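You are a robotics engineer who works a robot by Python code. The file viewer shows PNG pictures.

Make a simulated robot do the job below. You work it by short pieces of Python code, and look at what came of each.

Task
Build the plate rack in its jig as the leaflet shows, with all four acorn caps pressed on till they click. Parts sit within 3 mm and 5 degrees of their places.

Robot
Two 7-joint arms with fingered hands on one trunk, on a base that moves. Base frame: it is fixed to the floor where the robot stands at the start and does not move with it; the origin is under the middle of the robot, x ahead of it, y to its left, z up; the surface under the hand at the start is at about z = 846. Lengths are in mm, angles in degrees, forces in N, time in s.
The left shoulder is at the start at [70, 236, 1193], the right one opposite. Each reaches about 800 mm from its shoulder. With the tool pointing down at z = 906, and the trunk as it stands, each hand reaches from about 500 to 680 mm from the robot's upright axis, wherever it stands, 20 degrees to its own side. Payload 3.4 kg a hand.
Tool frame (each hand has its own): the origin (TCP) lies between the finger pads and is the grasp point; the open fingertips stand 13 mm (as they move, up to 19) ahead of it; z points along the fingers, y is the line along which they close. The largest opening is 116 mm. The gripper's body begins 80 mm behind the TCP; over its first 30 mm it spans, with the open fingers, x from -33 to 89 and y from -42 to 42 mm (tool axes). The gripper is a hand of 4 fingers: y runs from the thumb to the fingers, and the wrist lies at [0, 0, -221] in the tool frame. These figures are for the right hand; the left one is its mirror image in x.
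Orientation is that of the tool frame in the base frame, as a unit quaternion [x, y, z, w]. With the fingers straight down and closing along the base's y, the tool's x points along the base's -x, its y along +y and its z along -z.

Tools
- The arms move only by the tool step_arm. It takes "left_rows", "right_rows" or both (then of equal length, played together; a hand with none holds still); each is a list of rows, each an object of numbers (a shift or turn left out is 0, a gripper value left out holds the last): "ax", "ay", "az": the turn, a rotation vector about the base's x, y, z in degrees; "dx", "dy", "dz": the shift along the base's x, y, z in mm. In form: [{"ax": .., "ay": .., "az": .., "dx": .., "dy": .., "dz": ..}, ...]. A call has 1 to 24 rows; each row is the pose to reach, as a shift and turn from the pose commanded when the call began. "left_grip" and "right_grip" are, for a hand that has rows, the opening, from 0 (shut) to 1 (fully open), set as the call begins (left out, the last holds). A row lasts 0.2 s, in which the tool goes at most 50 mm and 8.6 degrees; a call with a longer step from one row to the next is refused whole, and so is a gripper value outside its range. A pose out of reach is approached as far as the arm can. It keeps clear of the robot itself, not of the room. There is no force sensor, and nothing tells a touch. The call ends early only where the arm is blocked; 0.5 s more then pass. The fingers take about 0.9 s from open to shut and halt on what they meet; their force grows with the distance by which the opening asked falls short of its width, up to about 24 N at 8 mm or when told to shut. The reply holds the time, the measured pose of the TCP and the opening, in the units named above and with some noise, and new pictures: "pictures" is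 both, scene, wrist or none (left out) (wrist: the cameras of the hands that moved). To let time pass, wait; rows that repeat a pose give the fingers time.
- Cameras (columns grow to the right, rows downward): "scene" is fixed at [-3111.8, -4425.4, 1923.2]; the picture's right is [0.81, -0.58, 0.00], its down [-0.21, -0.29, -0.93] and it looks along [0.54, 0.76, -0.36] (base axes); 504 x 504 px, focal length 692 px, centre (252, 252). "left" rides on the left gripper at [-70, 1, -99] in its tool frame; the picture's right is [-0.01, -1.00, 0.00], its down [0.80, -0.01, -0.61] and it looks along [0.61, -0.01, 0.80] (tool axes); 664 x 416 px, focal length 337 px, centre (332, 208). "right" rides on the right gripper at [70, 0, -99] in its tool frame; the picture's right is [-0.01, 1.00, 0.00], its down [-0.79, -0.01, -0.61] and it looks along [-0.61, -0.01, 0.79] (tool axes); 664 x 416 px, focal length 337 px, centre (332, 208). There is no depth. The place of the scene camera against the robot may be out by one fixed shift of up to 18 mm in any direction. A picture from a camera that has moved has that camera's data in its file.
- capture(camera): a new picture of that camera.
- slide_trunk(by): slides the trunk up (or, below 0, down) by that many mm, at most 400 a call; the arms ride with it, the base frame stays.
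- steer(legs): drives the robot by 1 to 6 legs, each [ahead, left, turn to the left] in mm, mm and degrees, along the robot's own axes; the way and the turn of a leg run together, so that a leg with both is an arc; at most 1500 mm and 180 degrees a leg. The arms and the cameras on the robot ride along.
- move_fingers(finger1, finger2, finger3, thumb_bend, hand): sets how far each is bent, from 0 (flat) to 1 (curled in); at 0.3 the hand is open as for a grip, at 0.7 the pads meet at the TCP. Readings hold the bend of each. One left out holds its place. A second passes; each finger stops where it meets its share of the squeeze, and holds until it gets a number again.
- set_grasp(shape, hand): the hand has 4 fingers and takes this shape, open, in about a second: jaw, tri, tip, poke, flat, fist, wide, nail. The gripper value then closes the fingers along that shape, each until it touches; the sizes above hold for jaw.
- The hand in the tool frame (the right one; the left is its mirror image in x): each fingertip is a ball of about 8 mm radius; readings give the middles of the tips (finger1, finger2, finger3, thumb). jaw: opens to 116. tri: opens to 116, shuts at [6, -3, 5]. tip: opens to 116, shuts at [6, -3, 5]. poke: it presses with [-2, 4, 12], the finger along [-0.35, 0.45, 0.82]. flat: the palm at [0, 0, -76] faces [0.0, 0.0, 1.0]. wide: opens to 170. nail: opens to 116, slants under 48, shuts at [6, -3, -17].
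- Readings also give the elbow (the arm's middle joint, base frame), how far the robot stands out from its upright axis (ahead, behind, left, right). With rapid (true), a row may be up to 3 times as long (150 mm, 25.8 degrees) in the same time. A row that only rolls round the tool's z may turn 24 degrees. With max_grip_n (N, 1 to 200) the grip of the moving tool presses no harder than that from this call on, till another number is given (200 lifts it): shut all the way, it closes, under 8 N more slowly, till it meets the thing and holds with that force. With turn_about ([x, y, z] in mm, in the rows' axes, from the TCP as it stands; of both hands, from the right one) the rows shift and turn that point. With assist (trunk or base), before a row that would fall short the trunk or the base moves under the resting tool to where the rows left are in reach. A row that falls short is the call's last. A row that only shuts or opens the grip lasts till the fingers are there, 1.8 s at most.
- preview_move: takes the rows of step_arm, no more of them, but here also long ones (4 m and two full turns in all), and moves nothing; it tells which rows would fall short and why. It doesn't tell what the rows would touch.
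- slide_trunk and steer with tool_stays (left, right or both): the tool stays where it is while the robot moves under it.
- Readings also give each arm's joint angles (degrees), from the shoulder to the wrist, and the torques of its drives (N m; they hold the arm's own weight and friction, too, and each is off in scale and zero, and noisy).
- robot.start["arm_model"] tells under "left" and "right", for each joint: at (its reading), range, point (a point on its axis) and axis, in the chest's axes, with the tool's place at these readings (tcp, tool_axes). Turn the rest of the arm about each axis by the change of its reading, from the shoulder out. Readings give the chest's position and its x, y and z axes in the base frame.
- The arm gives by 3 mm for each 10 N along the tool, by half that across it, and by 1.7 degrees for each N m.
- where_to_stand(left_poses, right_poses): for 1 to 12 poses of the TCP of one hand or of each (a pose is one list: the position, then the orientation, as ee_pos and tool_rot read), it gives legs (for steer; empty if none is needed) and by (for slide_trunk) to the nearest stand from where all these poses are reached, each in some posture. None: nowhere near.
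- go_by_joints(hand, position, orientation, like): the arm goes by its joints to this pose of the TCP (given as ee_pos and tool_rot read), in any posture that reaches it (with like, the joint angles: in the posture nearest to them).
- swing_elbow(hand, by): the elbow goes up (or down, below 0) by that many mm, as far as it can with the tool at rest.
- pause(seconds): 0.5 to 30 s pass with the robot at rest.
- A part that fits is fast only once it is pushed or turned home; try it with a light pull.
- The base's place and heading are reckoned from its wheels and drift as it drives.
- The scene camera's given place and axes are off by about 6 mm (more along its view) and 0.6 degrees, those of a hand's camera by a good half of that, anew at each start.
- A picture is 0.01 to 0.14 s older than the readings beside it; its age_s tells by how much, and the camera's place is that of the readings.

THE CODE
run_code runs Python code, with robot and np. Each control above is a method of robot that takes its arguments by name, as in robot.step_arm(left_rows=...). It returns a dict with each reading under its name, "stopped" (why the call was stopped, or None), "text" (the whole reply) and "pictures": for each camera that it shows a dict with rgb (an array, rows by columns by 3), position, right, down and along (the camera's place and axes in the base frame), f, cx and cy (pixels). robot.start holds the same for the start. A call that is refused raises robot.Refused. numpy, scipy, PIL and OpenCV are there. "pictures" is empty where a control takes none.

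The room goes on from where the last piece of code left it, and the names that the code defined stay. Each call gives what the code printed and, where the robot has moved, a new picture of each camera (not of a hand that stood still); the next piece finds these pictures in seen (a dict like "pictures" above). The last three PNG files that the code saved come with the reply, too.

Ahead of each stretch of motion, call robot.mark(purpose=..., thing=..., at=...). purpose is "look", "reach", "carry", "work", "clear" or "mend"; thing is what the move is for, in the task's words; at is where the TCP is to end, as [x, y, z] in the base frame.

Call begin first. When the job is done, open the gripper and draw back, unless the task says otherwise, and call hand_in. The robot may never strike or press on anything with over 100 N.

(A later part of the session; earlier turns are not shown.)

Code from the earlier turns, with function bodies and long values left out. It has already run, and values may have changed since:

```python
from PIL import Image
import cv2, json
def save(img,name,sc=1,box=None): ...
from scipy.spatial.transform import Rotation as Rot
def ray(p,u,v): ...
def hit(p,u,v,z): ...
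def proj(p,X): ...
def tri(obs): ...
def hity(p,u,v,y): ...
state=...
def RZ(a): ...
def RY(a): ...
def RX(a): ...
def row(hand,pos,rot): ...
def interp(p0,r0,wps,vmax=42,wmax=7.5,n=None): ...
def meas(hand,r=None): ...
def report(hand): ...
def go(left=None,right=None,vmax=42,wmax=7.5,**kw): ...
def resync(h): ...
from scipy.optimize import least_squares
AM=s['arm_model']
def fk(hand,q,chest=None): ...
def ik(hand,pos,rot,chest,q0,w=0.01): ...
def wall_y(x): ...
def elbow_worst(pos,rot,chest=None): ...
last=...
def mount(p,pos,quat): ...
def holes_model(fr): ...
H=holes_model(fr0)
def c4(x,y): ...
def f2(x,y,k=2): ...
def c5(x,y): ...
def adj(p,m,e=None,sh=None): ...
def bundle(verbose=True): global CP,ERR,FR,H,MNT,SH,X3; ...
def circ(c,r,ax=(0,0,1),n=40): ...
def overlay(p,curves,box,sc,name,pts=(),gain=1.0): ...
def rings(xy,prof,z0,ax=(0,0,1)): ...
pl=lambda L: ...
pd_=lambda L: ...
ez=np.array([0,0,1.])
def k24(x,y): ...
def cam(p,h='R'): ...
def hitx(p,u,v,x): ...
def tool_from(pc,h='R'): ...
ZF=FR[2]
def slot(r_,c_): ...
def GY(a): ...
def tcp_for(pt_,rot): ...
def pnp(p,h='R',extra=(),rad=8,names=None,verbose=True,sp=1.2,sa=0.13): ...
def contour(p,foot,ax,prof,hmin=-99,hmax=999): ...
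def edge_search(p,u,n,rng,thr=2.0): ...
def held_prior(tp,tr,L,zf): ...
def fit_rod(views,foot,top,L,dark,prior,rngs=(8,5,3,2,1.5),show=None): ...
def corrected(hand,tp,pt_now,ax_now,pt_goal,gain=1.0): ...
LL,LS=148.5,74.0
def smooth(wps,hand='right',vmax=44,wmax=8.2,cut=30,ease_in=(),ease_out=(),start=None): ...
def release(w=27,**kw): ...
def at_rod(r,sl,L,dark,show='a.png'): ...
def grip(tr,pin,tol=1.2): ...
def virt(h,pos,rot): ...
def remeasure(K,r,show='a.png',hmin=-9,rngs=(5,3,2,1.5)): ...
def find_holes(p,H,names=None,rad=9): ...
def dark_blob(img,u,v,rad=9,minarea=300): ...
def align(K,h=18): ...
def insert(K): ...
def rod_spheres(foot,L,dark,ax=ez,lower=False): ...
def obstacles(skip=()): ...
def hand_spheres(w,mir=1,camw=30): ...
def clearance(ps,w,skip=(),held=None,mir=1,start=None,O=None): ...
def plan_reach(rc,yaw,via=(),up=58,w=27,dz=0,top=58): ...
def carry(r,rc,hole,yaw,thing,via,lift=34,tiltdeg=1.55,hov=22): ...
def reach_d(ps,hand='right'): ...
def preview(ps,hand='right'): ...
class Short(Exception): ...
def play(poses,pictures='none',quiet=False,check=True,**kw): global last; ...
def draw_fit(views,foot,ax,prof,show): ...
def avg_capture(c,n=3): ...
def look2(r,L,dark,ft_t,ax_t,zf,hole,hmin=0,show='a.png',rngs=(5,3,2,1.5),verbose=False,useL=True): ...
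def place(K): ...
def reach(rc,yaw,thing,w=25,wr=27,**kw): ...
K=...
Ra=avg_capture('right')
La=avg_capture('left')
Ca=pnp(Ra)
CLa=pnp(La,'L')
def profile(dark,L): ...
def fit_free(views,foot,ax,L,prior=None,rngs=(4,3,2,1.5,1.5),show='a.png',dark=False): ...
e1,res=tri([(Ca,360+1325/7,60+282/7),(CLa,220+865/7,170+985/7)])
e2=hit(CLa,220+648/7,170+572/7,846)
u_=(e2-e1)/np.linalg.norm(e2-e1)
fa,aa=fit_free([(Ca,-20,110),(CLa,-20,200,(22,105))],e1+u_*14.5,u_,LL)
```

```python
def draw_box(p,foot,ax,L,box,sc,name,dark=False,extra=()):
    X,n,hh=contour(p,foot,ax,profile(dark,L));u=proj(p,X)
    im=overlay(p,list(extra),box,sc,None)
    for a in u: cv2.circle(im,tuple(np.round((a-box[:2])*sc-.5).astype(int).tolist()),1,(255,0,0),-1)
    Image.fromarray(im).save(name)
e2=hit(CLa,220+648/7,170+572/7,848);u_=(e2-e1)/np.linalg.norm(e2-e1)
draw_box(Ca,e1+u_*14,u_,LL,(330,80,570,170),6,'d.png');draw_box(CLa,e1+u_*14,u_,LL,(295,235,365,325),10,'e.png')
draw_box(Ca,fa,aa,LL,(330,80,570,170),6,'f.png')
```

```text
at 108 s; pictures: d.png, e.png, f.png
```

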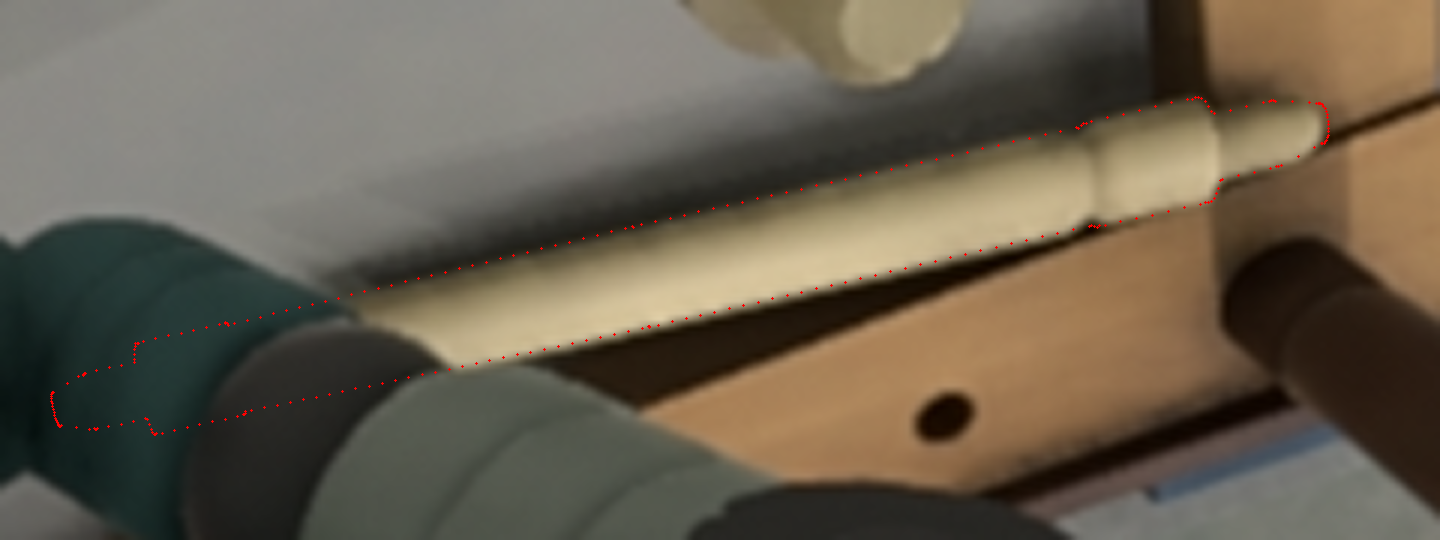

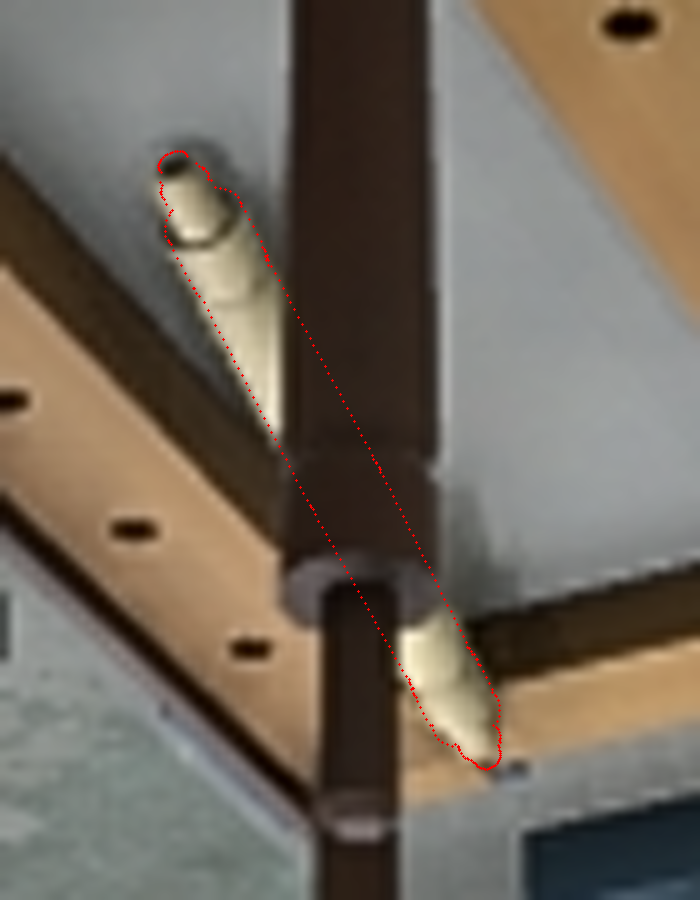

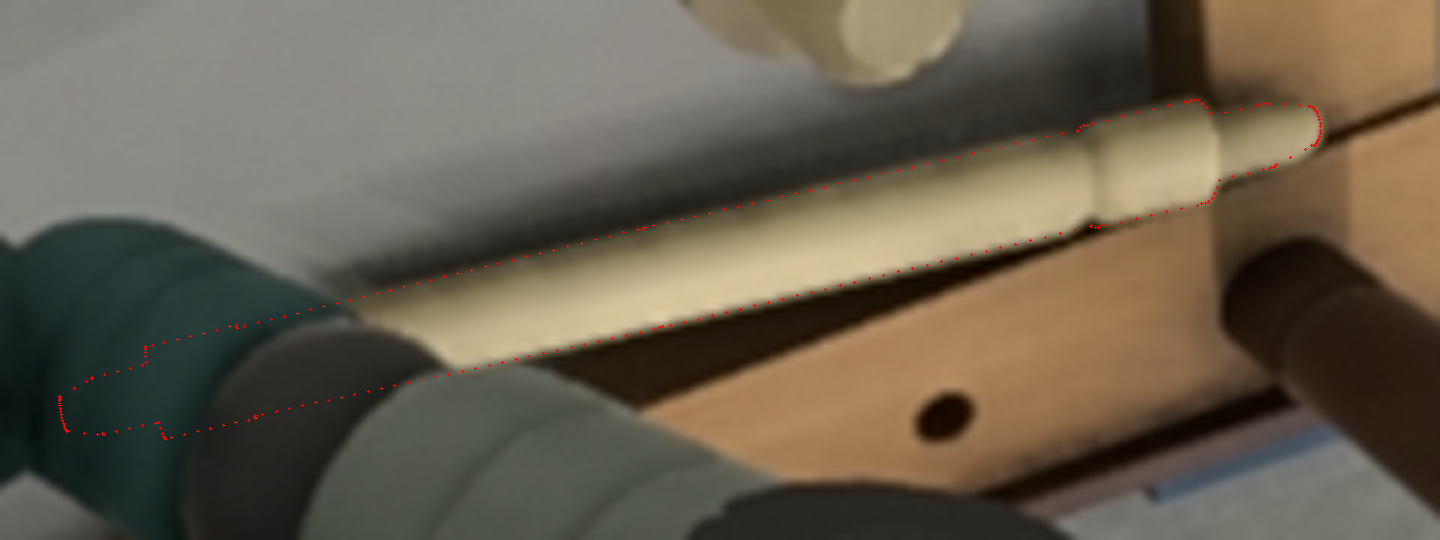

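```python
g=GY(180);push=np.array([283.5,-148.0,855.0]);pT=push-g.apply([-19,0,4])
ps=smooth([(pT+[6,0,90],g),(pT+[0,0,24],g)],ease_in=(10,20),ease_out=(25,15,6))
print(reach_d(ps),clearance(ps+[(pT,g),(pT+[33,-7,0],g)],0,start=state['right']))
robot.mark(purpose='mend',thing='fallen long spindle',at=pT.tolist())
r=play({'right':ps+[ps[-1]]},pictures='wrist')
Cb=pnp(avg_capture('right'));tp,tr=tool_from(Cb);print(tp-state['right'][0],r['right_fingertips'])
draw_box(Cb,e1+u_*14,u_,LL,(150,0,664,260),3,'d.png')
```

```text
(394, 444) (23.5, 'B4', [335.0, -156.0, 859.0])
right pos [ 303.4 -149.3  884.4] err [ 0.9 -0.8  1.4] roterr [0.12, 0.23, -0.14] w 0.0 J [81.7, 19.5, -97.8, 104.8, -100.4, 81.8, -1.7] stop None
pnp ['F5'] e [-0.4, -0.55, 1.26, -0.03, 0.03, 0.0] res [0.0]
[-0.4 -1.6  1.8] [[20.1, 5.4, 4.1], [-18.6, 5.2, 4.1], [-18.7, -5.0, 3.8], [19.3, -2.9, 3.2]]
at 110 s; pictures: scene, right, d.png
```

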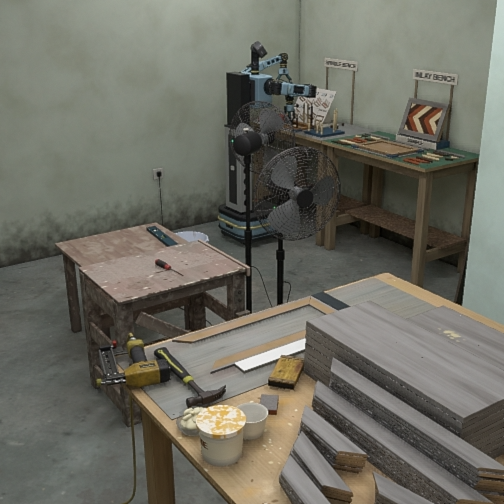

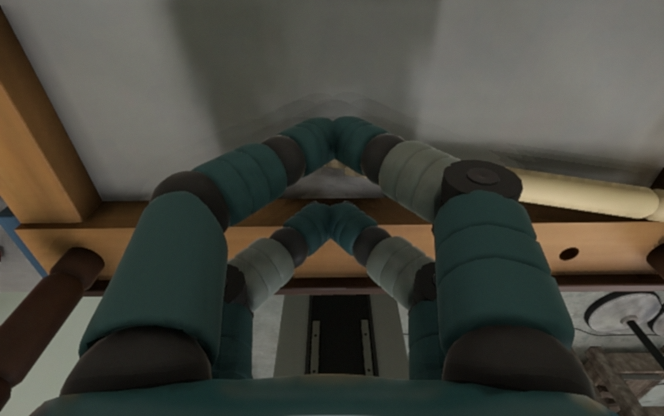

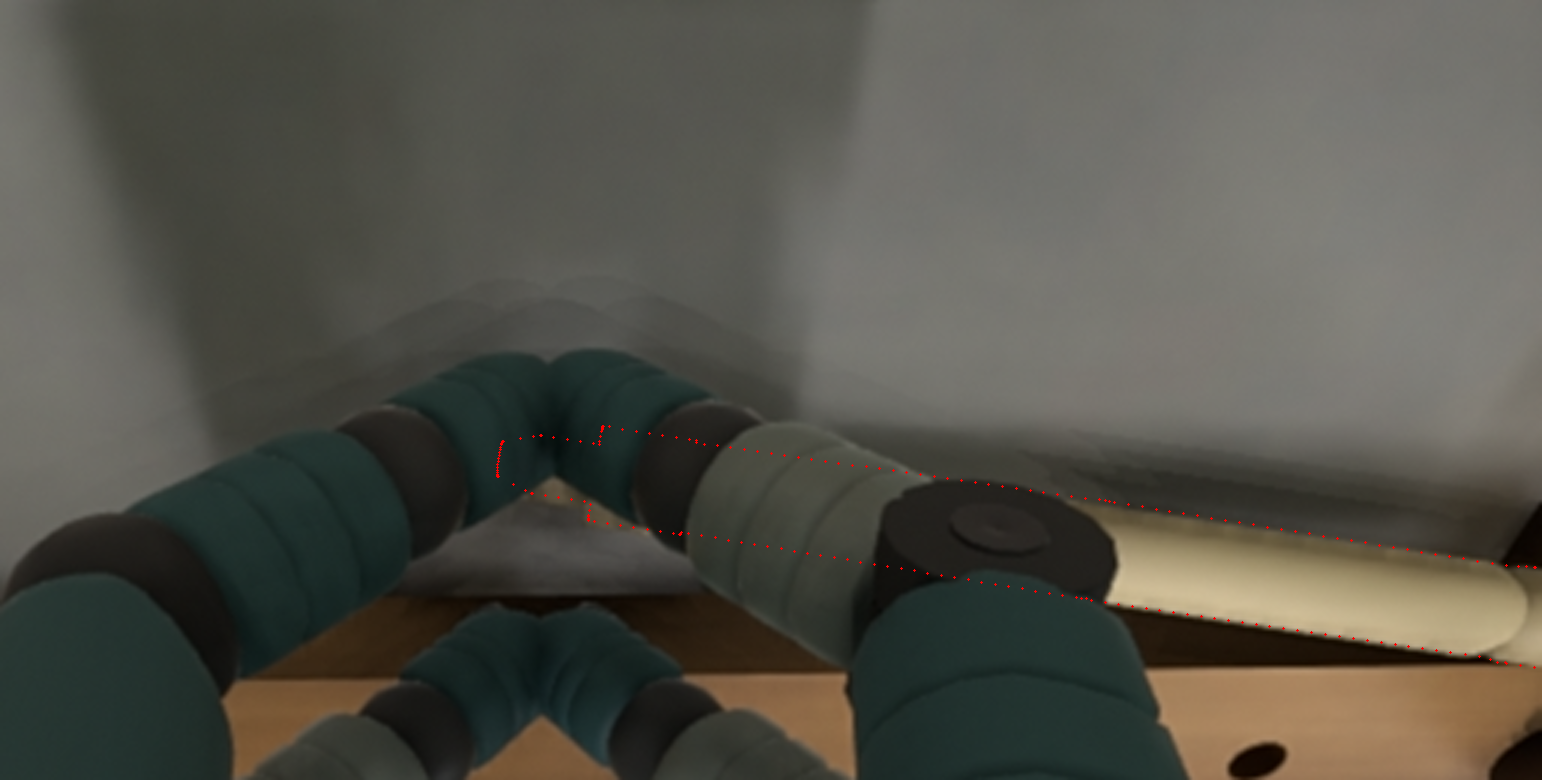

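```python
a=hit(Cb,150+740/3,674/3,ZF);b=hitx(Cb,150+680/3,596/3,a[0]);print('rail edge',a,'floor',b)
pT2=pT+[0.3,1.0,-1.2]
ps=[(pT2+[0,0,z],g) for z in (14,6,1,0)]+[(pT2+[x,-0.25*x,0],g) for x in (4,10,17,24,29,31,31)]+[(pT2+[31-dx,-7.7,z],g) for dx,z in ((3,6),(4,20),(4,45),(4,70))]
assert 270<a[0]<274 and b[2]<845
r=play({'right':ps},pictures='wrist')
La=avg_capture('left');CLa=pnp(La,'L');save(La['rgb'],'e.png',7,(260,200,420,350))
```

```text
rail edge [ 270.1 -179.4  866. ] floor [ 270.1 -172.4  845.1]
Traceback (most recent call last):
  File "code52", line 5, in <module>
    assert 270<a[0]<274 and b[2]<845
           ^^^^^^^^^^^^^^^^^^^^^^^^^
AssertionError
at 110 s; pictures: none, as the robot has not moved
```

```python
r=play({'right':ps},pictures='wrist')
La=avg_capture('left');CLa=pnp(La,'L');save(La['rgb'],'e.png',7,(260,200,420,350))
```

```text
right pos [ 328.7 -156.4  926.8] err [-1.1 -1.2 -1. ] roterr [0.23, 0.11, -0.14] w 0.0 J [85.6, 20.5, -93.6, 102.2, -95.2, 85.7, -6.3] stop None
pnp ['B1', 'B2', 'B3', 'F1', 'F2', 'F3'] e [0.29, 0.56, 0.12, 0.01, -0.0, 0.01] res [0.0, 0.0, 0.1, 0.0, 0.0, 0.0]
at 113 s; pictures: scene, right, e.png
```

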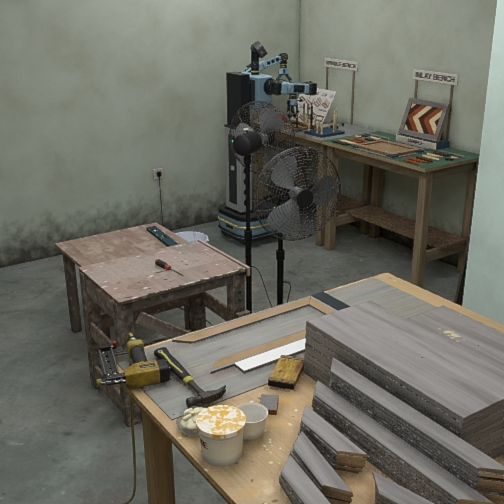

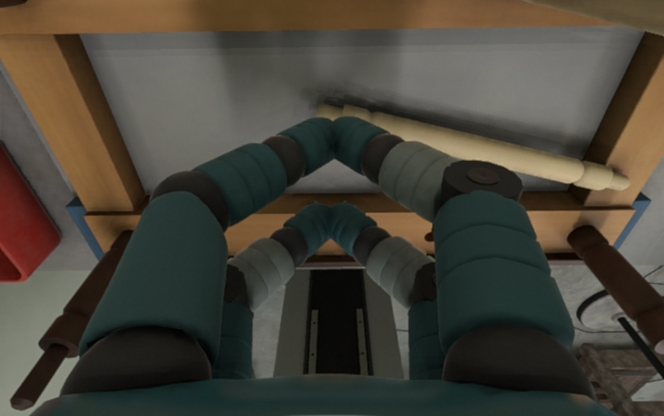

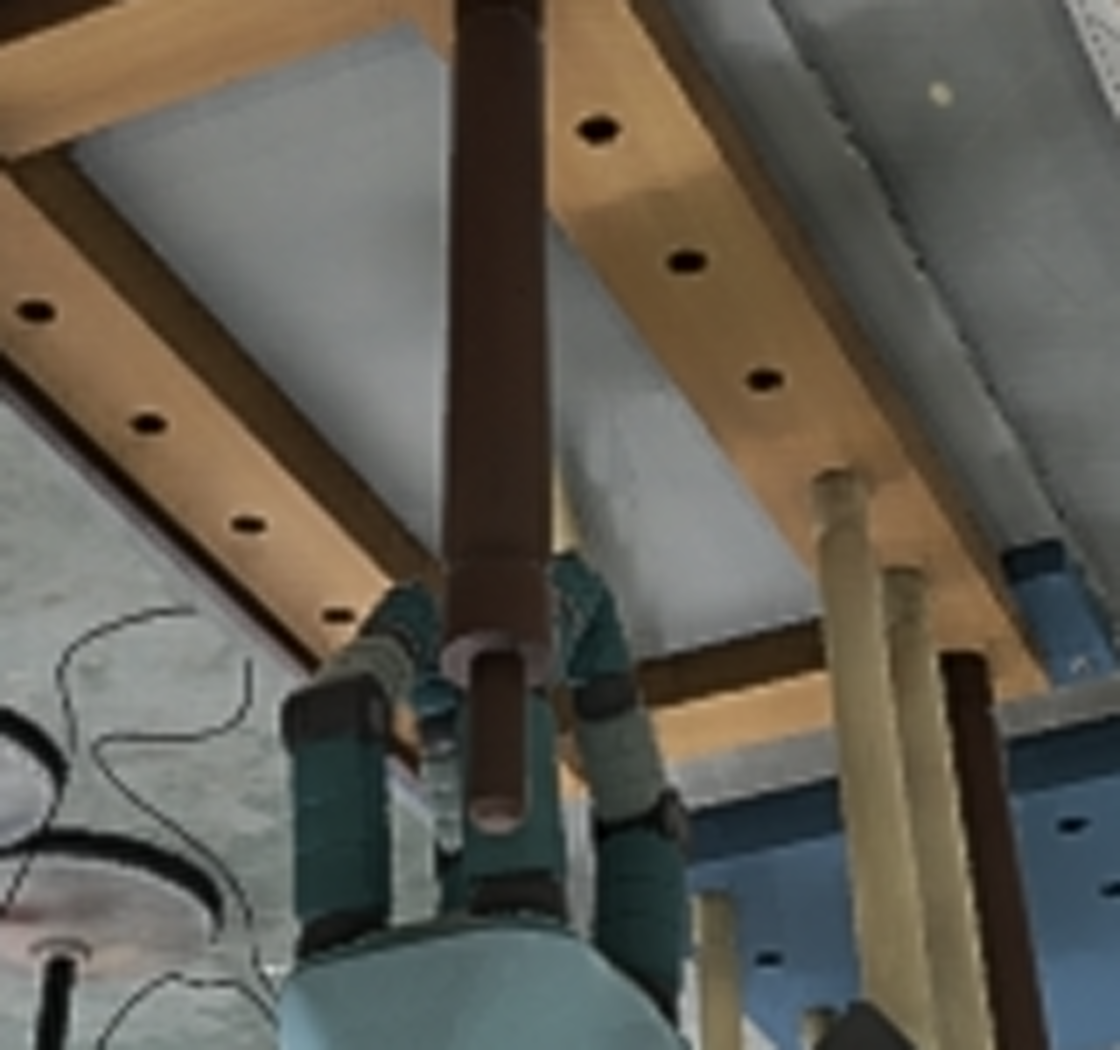

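```python
Cc=pnp(avg_capture('right'))
e1=hit(Cc,628,183,870.7);e2=hit(Cc,315,107,848.5);print(e1,e2,np.linalg.norm(e2-e1));u_=(e2-e1)/np.linalg.norm(e2-e1)
pr=lambda f,a:np.array([((f-14.5*a)[2]-870.7)/0.4,((f+163*a)[2]-848.5)/0.4])
fa,aa=fit_free([(Cc,-20,200)],e1+u_*14.5,u_,LL,prior=pr,show=None);print(fa,aa*100,fa+aa*LL)
draw_box(Cc,fa,aa,LL,(290,70,664,230),4,'d.png')
zt=np.array([0,0,-1.]);zt=zt-aa*(zt@aa);zt/=np.linalg.norm(zt)
gP=Rot.from_matrix(np.array([aa,np.cross(zt,aa),zt]).T)
HG=98.0
pG=fa+aa*HG-gP.apply([0,0,5.0]);print('grasp',pG,np.degrees(np.arctan2(aa[1],aa[0])))
for w in (34,):
    S=hand_spheres(w);W=pG+gP.apply(S[:,:3]);low=W[:,2]-S[:,3]<ZF+1
    print('lowest',(W[:,2]-S[:,3]).min(),'x span below rail top',(W[low,0]-S[low,3]).min(),(W[low,0]+S[low,3]).max())
    print(clearance([(pG+[0,0,70],gP),(pG,gP)],w))
def GH(phi): 
    z=np.array([np.cos(np.radians(phi)),np.sin(np.radians(phi)),0]);return Rot.from_matrix(np.array([ez,np.cross(z,ez),z]).T)
gF=GH(20);pF=H['B2']+[0,0,HG]-gF.apply([0,0,5])
q=np.array(last['right_joint angles']);ch=last['chest position']
path=[(pG+[0,0,60],gP),(pG,gP),(pG+[0,0,50],gP)]+interp(pG+[0,0,50],gP,[(np.array([310,-170,1020]),Rot.from_rotvec((gF*gP.inv()).as_rotvec()*0.7)*gP),(pF+[-30,-10,35],gF),(pF,gF)],wmax=16,vmax=60)
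for p_,g_ in path:
    q,e=ik('right',p_,g_,ch,q);print(p_,g_.apply([0,0,1]).round(2).tolist(),q,round(e,1),fk('right',q,ch)[2][3],fk('right',q,ch)[2][5])
```

```text
no holes
[ 288.8 -320.2  870.7] [ 330.5 -148.4  848.5] 178.11733766517455
[ 291.  -305.8  868.6] [ 23.   96.5 -12.3] [ 325.2 -162.4  850.3]
grasp [ 313.7 -210.6  861.5] 76.60748400457419
lowest 845.8520741609882 x span below rail top 267.98670265370157 363.25540802858103
(11.9, 'B4', [314.0, -211.0, 931.0])
[ 313.7 -210.6  921.5] [-0.03, -0.12, -0.99] [ 88.   26.4 -97.9 108.  -93.7  89.2 -84.7] 0.0 [ 249.8 -477.5 1184.9] [ 320.  -184.1 1141.2]
[ 313.7 -210.6  861.5] [-0.03, -0.12, -0.99] [  82.5   24.8 -102.7  104.4 -100.1   83.5  -85.1] 0.0 [ 249.6 -470.6 1157.7] [ 320.  -184.1 1081.2]
[ 313.7 -210.6  911.5] [-0.03, -0.12, -0.99] [ 87.   26.2 -98.7 107.5 -94.8  88.2 -84.7] 0.0 [ 249.9 -476.6 1180.4] [ 320.  -184.1 1131.2]
[ 313.  -202.5  933.1] [0.13, 0.06, -0.99] [  87.2   34.8  -95.8  120.1 -102.9   80.9  -73.7] 0.0 [ 233.  -513.9 1183.4] [ 284.2 -215.  1152.2]
[ 312.2 -194.4  954.7] [0.3, 0.21, -0.93] [  85.8   42.1  -93.8  131.2 -114.6   74.8  -61.7] 0.0 [ 213.9 -543.6 1179.9] [ 245.7 -241.  1160.7]
[ 311.5 -186.3  976.3] [0.47, 0.33, -0.82] [  82.3   47.6  -92.6  140.6 -130.7   71.2  -48.5] 0.0 [ 196.1 -564.  1169.3] [ 207.2 -259.6 1157.4]
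[ 310.8 -178.2  998. ] [0.63, 0.41, -0.66] [ 106.7   41.4 -115.1  142.  -140.4   59.6  -21.3] 21.6 [ 208.8 -542.8 1250.1] [ 195.6 -254.1 1152.9]
[ 310.  -170.2 1019.6] [0.77, 0.44, -0.47] [ 122.5   18.3 -130.4  142.  -157.5   68.4   21.5] 41.0 [ 227.  -446.3 1325.4] [ 165.2 -225.6 1124.3]
[ 331.3 -155.2 1010.4] [0.87, 0.42, -0.26] [ 137.5  -21.  -144.8  142.  -162.    85.4   75. ] 9.6 [ 177.8 -267.6 1365.7] [ 135.9 -234.7 1065.6]
[ 353.  -140.2 1000.6] [0.93, 0.36, -0.04] [ 121.1  -19.9 -145.   131.5 -162.   101.5   72.6] 14.7 [ 219.9 -272.7 1307.5] [ 139.  -201.4 1022.4]
[ 386.7 -127.6  964. ] [0.94, 0.34, -0.0] [ 111.2  -18.4 -145.   119.1 -162.    98.9   66.9] 30.7 [ 238.  -279.5 1267.9] [ 166.  -166.6  994. ]
at 113 s; pictures: d.png
```

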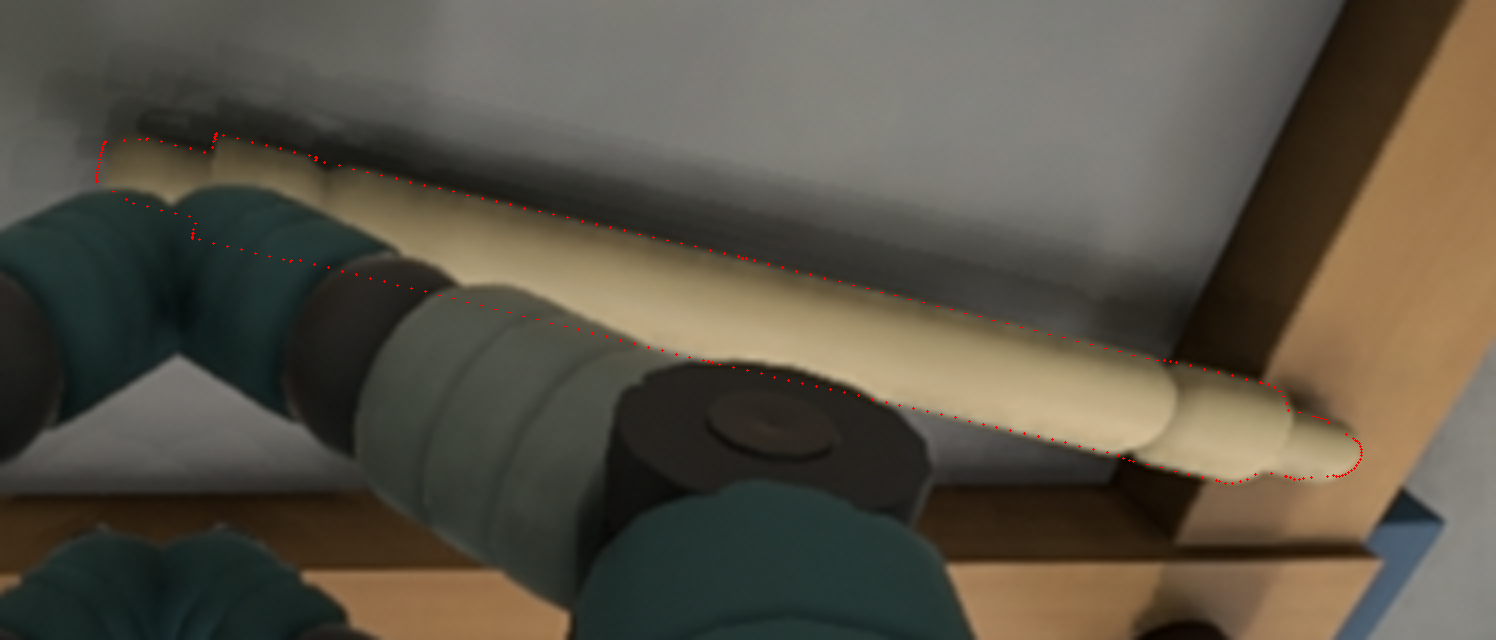

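```python
gF=GH(15);pF=H['B2']+[0,0,HG]-gF.apply([0,0,5])
held=rod_spheres(np.array([-HG,0,5.]),LL,False,np.array([1.,0,0]),True)
pS=np.array([370,-175,1110.]);gS=RZ(-30)*RX(0)*gP
gS=Rot.from_rotvec((gF*gP.inv()).as_rotvec()*0.25)*gP
qS,e=ik('right',pS,gS,ch,np.array([95,25,-90,105,-95,90,-80.]));print('S',qS,e)
for pE in (np.array([450,-135,1200.]),np.array([440,-125,1130.])):
  for q0 in ([80,45,-85,125,0,-70,-90],[50,45,-60,125,-20,-70,-90],[30,30,-45,120,-40,-50,-90]):
    qE,e=ik('right',pE,gF,ch,np.array(q0,float))
    seq=[fk('right',qS+(qE-qS)*f,ch) for f in np.linspace(0,1,21)]
    low=min((t+R_.apply(np.r_[held,hand_spheres(14)][:,:3]))[:,2].min() for t,R_,_ in seq)
    qF,e2=ik('right',pF,gF,ch,qE)
    print(pE,qE,round(e,1),'lowest',round(low),'clear',clearance([(t,R_) for t,R_,_ in seq],14,held=held),'F',qF,round(e2,1),fk('right',qF,ch)[2][3])
    print('    ',[np.round(t).astype(int).tolist() for t,_,_ in seq[::4]])
```

```text
S [101.1  31.4 -79.5 110.1 -89.6  89.3 -74.7] 0.0004833878991770926
[ 450. -135. 1200.] [ 113.7   27.4 -109.4  127.4    9.1  -79.9 -160.9] 0.0 lowest 1052 clear (66.3, 'B4', [370.0, -175.0, 1110.0]) F [  83.7   10.5 -132.5  116.2  -21.9 -100.2 -144.6] 0.0 [ 261.6 -410.2 1148.5]
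     [[370, -175, 1110], [293, -56, 1127], [255, 16, 1195], [298, 32, 1255], [389, -18, 1254], [450, -135, 1200]]
[ 450. -135. 1200.] [ 102.8   29.9 -100.4  127.4    5.1  -81.  -170. ] 0.0 lowest 1052 clear (66.2, 'B4', [365.0, -165.0, 1109.0]) F [  76.2   16.4 -125.9  116.2  -29.3  -96.5 -152.4] 0.0 [ 249.9 -436.3 1117.5]
     [[370, -175, 1110], [295, -54, 1130], [260, 15, 1207], [305, 24, 1273], [394, -27, 1269], [450, -135, 1200]]
[ 450. -135. 1200.] [ 102.8   29.9 -100.4  127.4    5.1  -81.  -170. ] 0.0 lowest 1052 clear (66.2, 'B4', [365.0, -165.0, 1109.0]) F [  76.2   16.4 -125.9  116.2  -29.3  -96.5 -152.4] 0.0 [ 249.9 -436.3 1117.5]
     [[370, -175, 1110], [295, -54, 1130], [260, 15, 1207], [305, 24, 1273], [394, -27, 1269], [450, -135, 1200]]
[ 440. -125. 1130.] [ 106.2   21.5 -116.5  126.    -0.9  -86.2 -154.6] 0.0 lowest 1020 clear (21.7, 'B0', [415.0, -48.0, 1164.0]) F [  84.3    9.9 -133.1  116.2  -21.2 -100.4 -143.8] 0.0 [ 262.4 -407.6 1151.3]
     [[370, -175, 1110], [294, -50, 1110], [256, 26, 1161], [298, 45, 1203], [385, -5, 1187], [440, -125, 1130]]
[ 440. -125. 1130.] [  88.8   27.1 -102.4  126.    -9.4  -84.8 -170. ] 0.0 lowest 1020 clear (44.6, 'B0', [421.0, -58.0, 1181.0]) F [  70.9   19.7 -121.1  116.2  -33.7  -93.6 -157.1] 0.0 [ 239.1 -450.5 1097.2]
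     [[370, -175, 1110], [300, -51, 1113], [267, 21, 1175], [310, 31, 1227], [393, -20, 1210], [440, -125, 1130]]
[ 440. -125. 1130.] [  88.8   27.1 -102.4  126.    -9.4  -84.8 -170. ] 0.0 lowest 1020 clear (44.6, 'B0', [421.0, -58.0, 1181.0]) F [  70.9   19.7 -121.1  116.2  -33.7  -93.6 -157.1] 0.0 [ 239.1 -450.5 1097.2]
     [[370, -175, 1110], [300, -51, 1113], [267, 21, 1175], [310, 31, 1227], [393, -20, 1210], [440, -125, 1130]]
at 113 s; pictures: none, as the robot has not moved
```

```python
rg=np.array(AM['right']['range']);rs=np.random.RandomState(0)
def ik_all(pos,rot,ch,n=14):
    out=[]
    for i in range(n):
        q0=rs.uniform(rg[:,0]*0.8,rg[:,1]*0.8);q0[0]=rs.uniform(0,120);q0[1]=rs.uniform(0,70);q0[3]=100
        q,e=ik('right',pos,rot,ch,q0)
        if e<0.5:
            q,e=ik('right',pos,rot,ch,np.r_[60,35,q[2]*0.7,q[3],q[4]*0.6,q[5],q[6]*0.7]) 
            if e<0.5: out.append((round(np.min(np.minimum(q-rg[:,0],rg[:,1]-q))),np.round(q).astype(int).tolist(),np.round(fk('right',q,ch)[2][3]).astype(int).tolist()))
    o={}
    for m,q,el in sorted(out,reverse=True): o.setdefault(q[5]>0,(m,q,el))
    return o
for zc in (1193,1380):
    for phi in (0,20,40):
        gF=GH(phi);pF=H['B2']+[0,0,HG]-gF.apply([0,0,5])
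        print(zc,phi,ik_all(pF,gF,[ch[0],ch[1],zc]))
for phi in (20,35,50):
    gF=GH(phi);pF=H['B2']+[0,0,HG]-gF.apply([0,0,5]);gM=GH(76)
    ps=[(pG+[0,0,60],gP),(pG,gP),(pG+[0,0,60],gP)]+interp(pG+[0,0,60],gP,[(np.array([330,-110,1050]),gM),(pF+[0,0,60],gF),(pF,gF)],wmax=12,vmax=60)
    print(phi,len(ps),robot.preview_move(right_rows=[row('right',p,q) for p,q in ps])['text'][:400])
```

```text
1193 0 {True: (33, [9, 10, -66, 109, 108, 69, -13], [50, -405, 926]), False: (5, [9, 10, -66, 109, -72, -69, 167], [49, -405, 926])}
1193 20 {True: (25, [32, 32, -84, 119, 126, 63, 0], [127, -503, 987]), False: (14, [-26, -9, -30, 119, -30, -10, 100], [-100, -324, 941])}
1193 40 {False: (24, [-3, 26, -40, 120, -16, -12, 124], [3, -486, 939]), True: (22, [-12, 13, -28, 120, -142, 15, -122], [-40, -428, 925])}
1380 0 {False: (24, [38, 1, -114, 65, -46, -91, -145], [152, -361, 1157]), True: (21, [1, -2, -56, 65, 76, 59, 27], [16, -349, 1108])}
1380 20 {True: (42, [25, 19, -91, 76, 100, 61, 35], [106, -443, 1138]), False: (30, [36, 17, -107, 76, -68, -70, -142], [144, -436, 1158])}
1380 40 {True: (50, [22, 27, -80, 77, 70, 39, 58], [93, -482, 1145]), False: (49, [25, 28, -85, 77, -106, -41, -123], [104, -483, 1151])}
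20 17 every row is in reach
right fingertips at the last pose, as now bent (base frame): [[392.0, -132.0, 983.0], [392.0, -131.0, 945.0], [388.0, -122.0, 945.0], [388.0, -124.0, 983.0]]
35 16 every row is in reach
right fingertips at the last pose, as now bent (base frame): [[394.0, -132.0, 983.0], [393.0, -131.0, 945.0], [387.0, -123.0, 945.0], [388.0, -125.0, 983.0]]
50 15 every row is in reach
right fingertips at the last pose, as now bent (base frame): [[395.0, -131.0, 983.0], [394.0, -130.0, 945.0], [387.0, -124.0, 945.0], [387.0, -126.0, 983.0]]
at 113 s; pictures: scene
```

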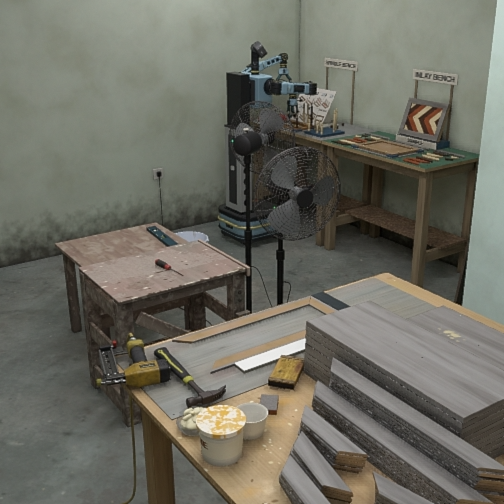

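```python
ps=smooth([(np.array([318,-175,935.]),Rot.from_rotvec((gP*state['right'][1].inv()).as_rotvec()*0.6)*state['right'][1]),(pG+[0,0,40],gP),(pG+[0,0,22],gP)],ease_in=(15,30),ease_out=(20,8))
print(len(ps),clearance(ps,30,start=state['right']))
robot.mark(purpose='mend',thing='fallen long spindle',at=pG.tolist())
r=play({'right':ps+[ps[-1]]},pictures='wrist',right_grip=30/116)
Cd=pnp(avg_capture('right'));CLa=pnp(avg_capture('left'),'L');tp,tr=tool_from(Cd);print(tp-state['right'][0])
pr=lambda f,a:np.array([((f-14.5*a)[2]-870.7)/0.7,((f+163*a)[2]-848.5)/0.7])
fb,ab=fit_free([(Cd,-20,200)],fa,aa,LL,prior=pr,show=None);print(fb,ab*100,fb+ab*LL)
print('rod at x=+-19 in tool',[tr.inv().apply(fb+ab*(HG+d)-tp) for d in (19,-19)])
draw_box(Cd,fb,ab,LL,(200,0,470,400),3,'d.png')
```

```text
13 (12.6, 'B4', [315.0, -203.0, 909.0])
right pos [ 314.3 -209.8  884.2] err [0.6 0.8 0.7] roterr [-0.29, -0.14, 0.06] w 29.7 J [85.4, 25.1, -101.1, 106.2, -97.5, 85.8, -84.4] stop None
pnp ['F3'] e [-0.24, -0.62, 0.39, -0.02, 0.01, 0.01] res [0.0]
pnp ['B1', 'B2', 'B3', 'F1', 'F2', 'F3'] e [0.46, 0.56, -0.09, 0.03, 0.01, 0.02] res [0.1, 0.1, 0.1, 0.0, 0.0, 0.0]
[-0.8  0.5  1.2]
[ 289.8 -305.8  867.4] [ 23.7  96.5 -11.5] [ 325.  -162.6  850.3]
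rod at x=+-19 in tool [array([21.6,  0.5, 28.2]), array([-16.4,   0.2,  28.7])]
at 116 s; pictures: scene, right, d.png
```

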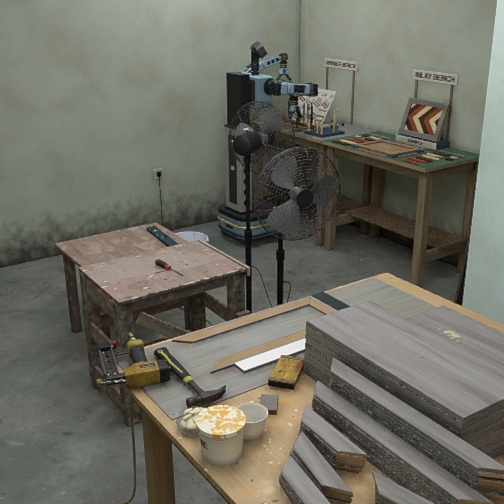

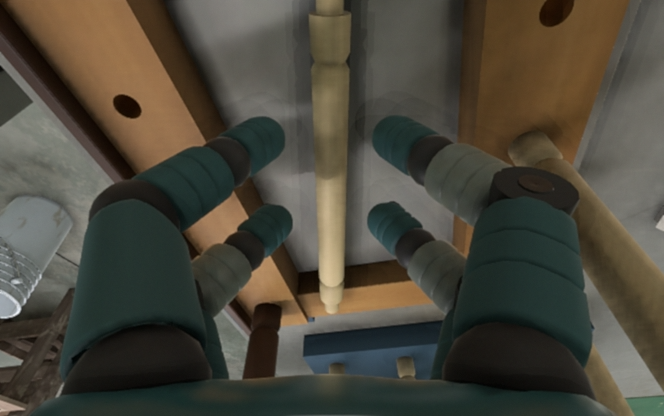

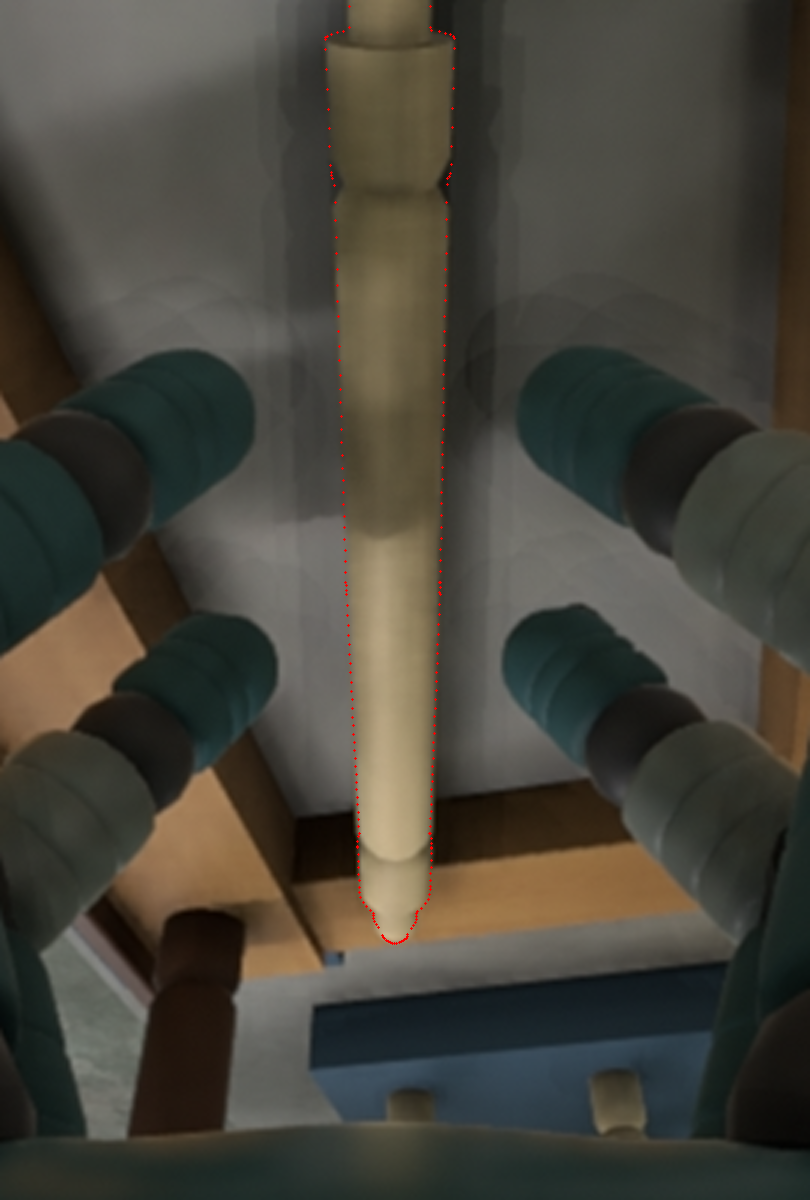

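```python
p0,g=state['right'];pD=p0+tr.apply([2.0,0.2,24.2])
play({'right':[(p0+(pD-p0)*f,g) for f in (0.45,0.8,1,1)]})
r=play({'right':[(pD,g)]*3},right_grip=0.0,max_grip_n=10,pictures='wrist');print(r['right_fingertips'])
r=play({'right':[(pD+[0,0,z],g) for z in (5,14,28,40,44)]},pictures='wrist');print(r['right_fingertips'])
Ce=pnp(avg_capture('right'));CLa=pnp(avg_capture('left'),'L');tp,tr=tool_from(Ce)
pr=lambda f,a:np.array([(tr.inv().apply(f+a*(HG+d)-tp)[2]-4.5)/2 for d in (19,-19)])
fc,ac=fit_free([(Ce,-20,200,(60,135))],tp+tr.apply([-HG+0.6,0.2,4.5]),tr.apply([1.,0,0]),LL,prior=pr,show=None)
print('rod at x=+-19 in tool',[tr.inv().apply(fc+ac*(HG+d)-tp) for d in (19,-19)],'foot',tr.inv().apply(fc-tp))
draw_box(Ce,fc,ac,LL,(200,0,470,400),3,'d.png');draw_box(CLa,fc,ac,LL,(280,230,400,370),7,'e.png')
```

```text
right pos [ 312.6 -212.   862.1] err [-1.1 -0.3  2.9] roterr [0.15, 0.07, 0.29] w 30.5 J [83.1, 24.9, -102.7, 104.7, -99.7, 83.4, -85.1] stop None
right pos [ 313.1 -211.2  862.9] err [-0.6  0.5  3.7] roterr [0.35, -0.21, 0.22] w 7.8 J [83.2, 25.0, -102.7, 104.9, -99.8, 83.3, -85.0] stop None
[[19.5, 14.5, 4.4], [-19.6, 13.5, 4.7], [-19.1, -14.2, 5.2], [17.4, -12.4, 5.3]]
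right pos [ 314.4 -212.   903.5] err [ 0.7 -0.3  0.3] roterr [-0.04, -0.09, 0.05] w 9.8 J [86.9, 26.0, -99.4, 107.5, -95.5, 87.6, -84.5] stop None
[[18.8, 13.7, 3.3], [-18.4, 13.6, 5.2], [-19.7, -11.6, 5.4], [18.4, -11.0, 3.9]]
pnp ['F3'] e [-0.45, -0.05, 0.3, -0.0, 0.02, -0.0] res [0.0]
pnp ['B1', 'B2', 'B3', 'F1', 'F2', 'F3', 'F4'] e [0.32, 0.38, 0.07, 0.02, -0.01, 0.01] res [0.0, 0.0, 0.1, 0.0, 0.1, 0.1, 0.1]
rod at x=+-19 in tool [array([18.5,  1. ,  5.7]), array([-19.4,   0.4,   6.3])] foot [-98.4  -0.9   7.6]
at 120 s; pictures: scene, right, d.png, e.png
```

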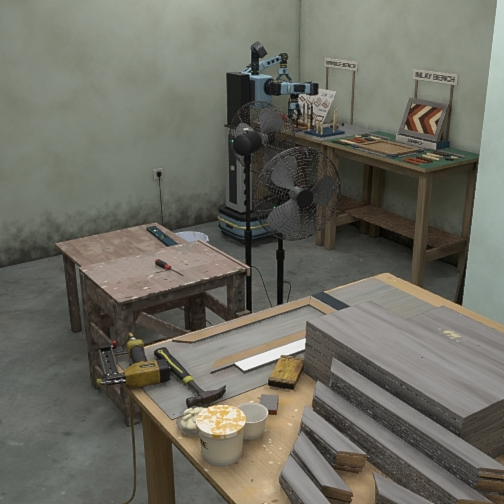

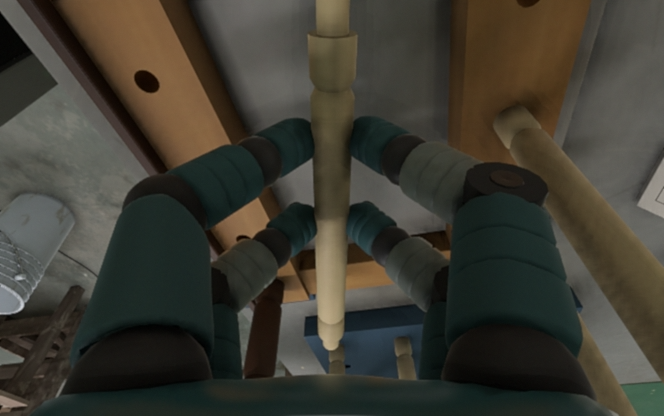

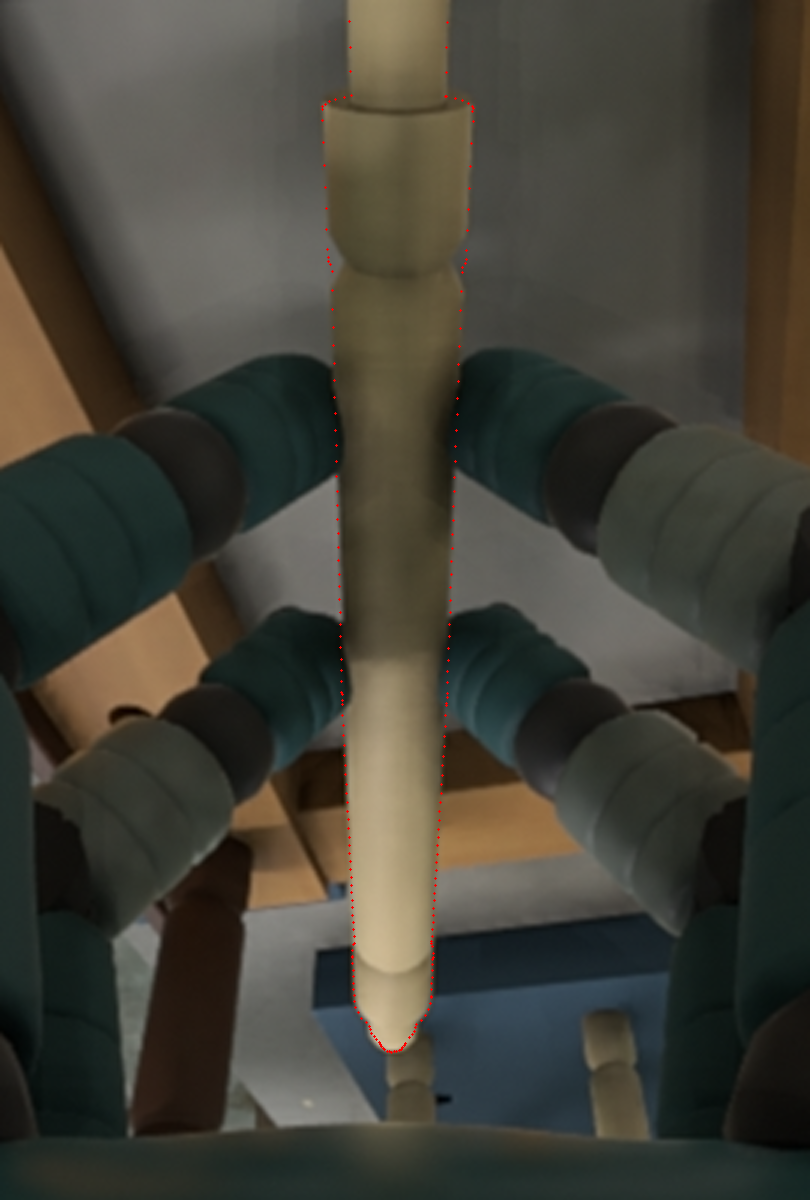

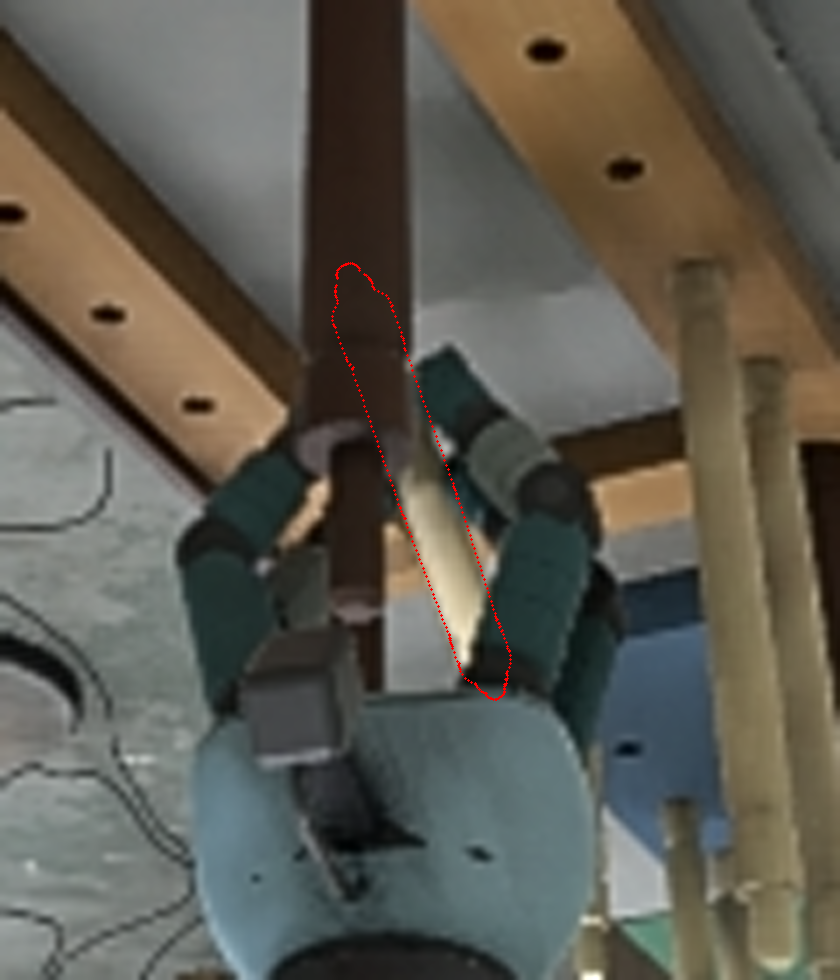

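```python
ftH=tr.inv().apply(fc-tp);axH=tr.inv().apply(ac);held=rod_spheres(ftH,LL,False,axH,True)
gF=GH(30);gF=Rot.from_rotvec(np.cross(gF.apply(axH),ez))*gF
pF=H['B2']-gF.apply(ftH);gM=GH(72);p0,g0=state['right']
def mixr(a,b,f): return Rot.from_rotvec((b*a.inv()).as_rotvec()*f)*a
wps=[(np.array([322,-170,975.]),mixr(g0,gM,0.2)),(np.array([340,-115,1060.]),gM),(pF+[0,0,62],mixr(gM,gF,0.85)),(pF+[0,0,26],gF)]
ps=smooth(wps,ease_in=(16,),ease_out=(20,10,4),cut=30,wmax=7.8)
S=np.r_[held,[[0,0,z,48] for z in (-170,-195,-221,-245)]]
print(len(ps),reach_d(ps),clearance(ps,12,held=S,start=state['right']),preview(ps))
print('lowest',min((p+q.apply(S[:,:3]))[:,2].min() for p,q in ps[2:]))
robot.mark(purpose='mend',thing='fallen long spindle',at=pF.tolist())
r=play({'right':ps+[ps[-1]]},pictures='wrist');print(r['right_fingertips'],r['right_elbow'])
```

```text
21 (294, 384) (13.7, 'B4', [319.0, -187.0, 947.0]) True
lowest 879.9808086247051
right pos [ 385.6 -128.6  989.4] err [-0.3 -0.3 -1.1] roterr [-0.13, 0.14, -0.08] w 8.2 J [61.1, 38.8, -105.3, 125.2, -43.5, -64.3, -168.0] stop None
[[18.8, 13.7, 3.3], [-18.4, 12.2, 4.5], [-19.7, -11.6, 5.4], [18.0, -11.5, 4.2]] [188.5, -534.5, 1075.7]
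at 125 s; pictures: scene, right
```

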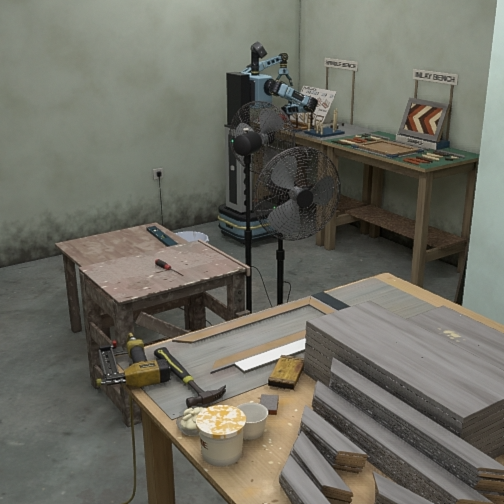

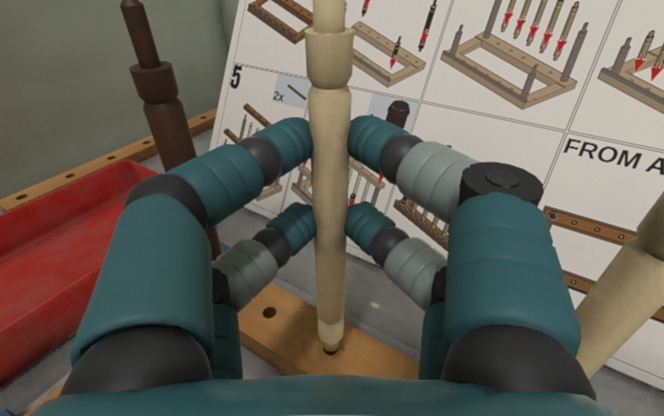

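```python
def look_side(ftH,axH,hole,hmin=-20):
    pr=avg_capture('right');C=pnp(pr);CL=pnp(avg_capture('left'),'L');tp,tr=tool_from(C)
    def prior(f,a):
        ft=tr.inv().apply(f-tp);m=tr.inv().apply(f+a*HG-tp)
        return np.r_[(ft[0]-ftH[0])/0.7,(m[2]-(ftH+axH*HG)[2])/0.8]
    f_,a_=fit_free([(C,hmin,200,(60,135)),(CL,hmin,60)],tp+tr.apply(ftH),tr.apply(axH),LL,prior=prior,show=None,rngs=(3,2,1.5,1.5))
    draw_box(C,f_,a_,LL,(240,270,420,390),6,'d.png',extra=[(circ(H[k],4.5),(0,255,0)) for k in H])
    u=proj(CL,H[hole]).astype(int);draw_box(CL,f_,a_,LL,(u[0]-30,u[1]-25,u[0]+35,u[1]+75),9,'e.png',extra=[(circ(H[k],4.5),(0,255,0)) for k in H])
    print('tcp err',tp-state['right'][0],'foot-hole',f_-H[hole],'tip-hole',f_-14.5*a_-H[hole],'tilt',np.degrees(a_[:2]),'foot in tool',tr.inv().apply(f_-tp))
    return tp,tr,f_,a_
tp,tr,f_,a_=look_side(ftH,axH,'B2')
```

```text
pnp ['B1', 'B2'] e [0.88, 2.66, -6.44, -0.03, -0.0, 0.07] res [0.4, 0.3]
pnp ['B1', 'B2', 'B3', 'F1', 'F2', 'F3', 'F4'] e [0.21, 0.3, 0.06, 0.03, -0.01, 0.01] res [0.0, 0.2, 0.2, 0.1, 0.0, 0.1, 0.1]
tcp err [-0.8  1.1 -6.1] foot-hole [-2.4 -0.1 20.2] tip-hole [-2.6 -0.3  5.7] tilt [0.5 0.8] foot in tool [-98.1  -0.9   6.1]
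at 125 s; pictures: d.png, e.png
```

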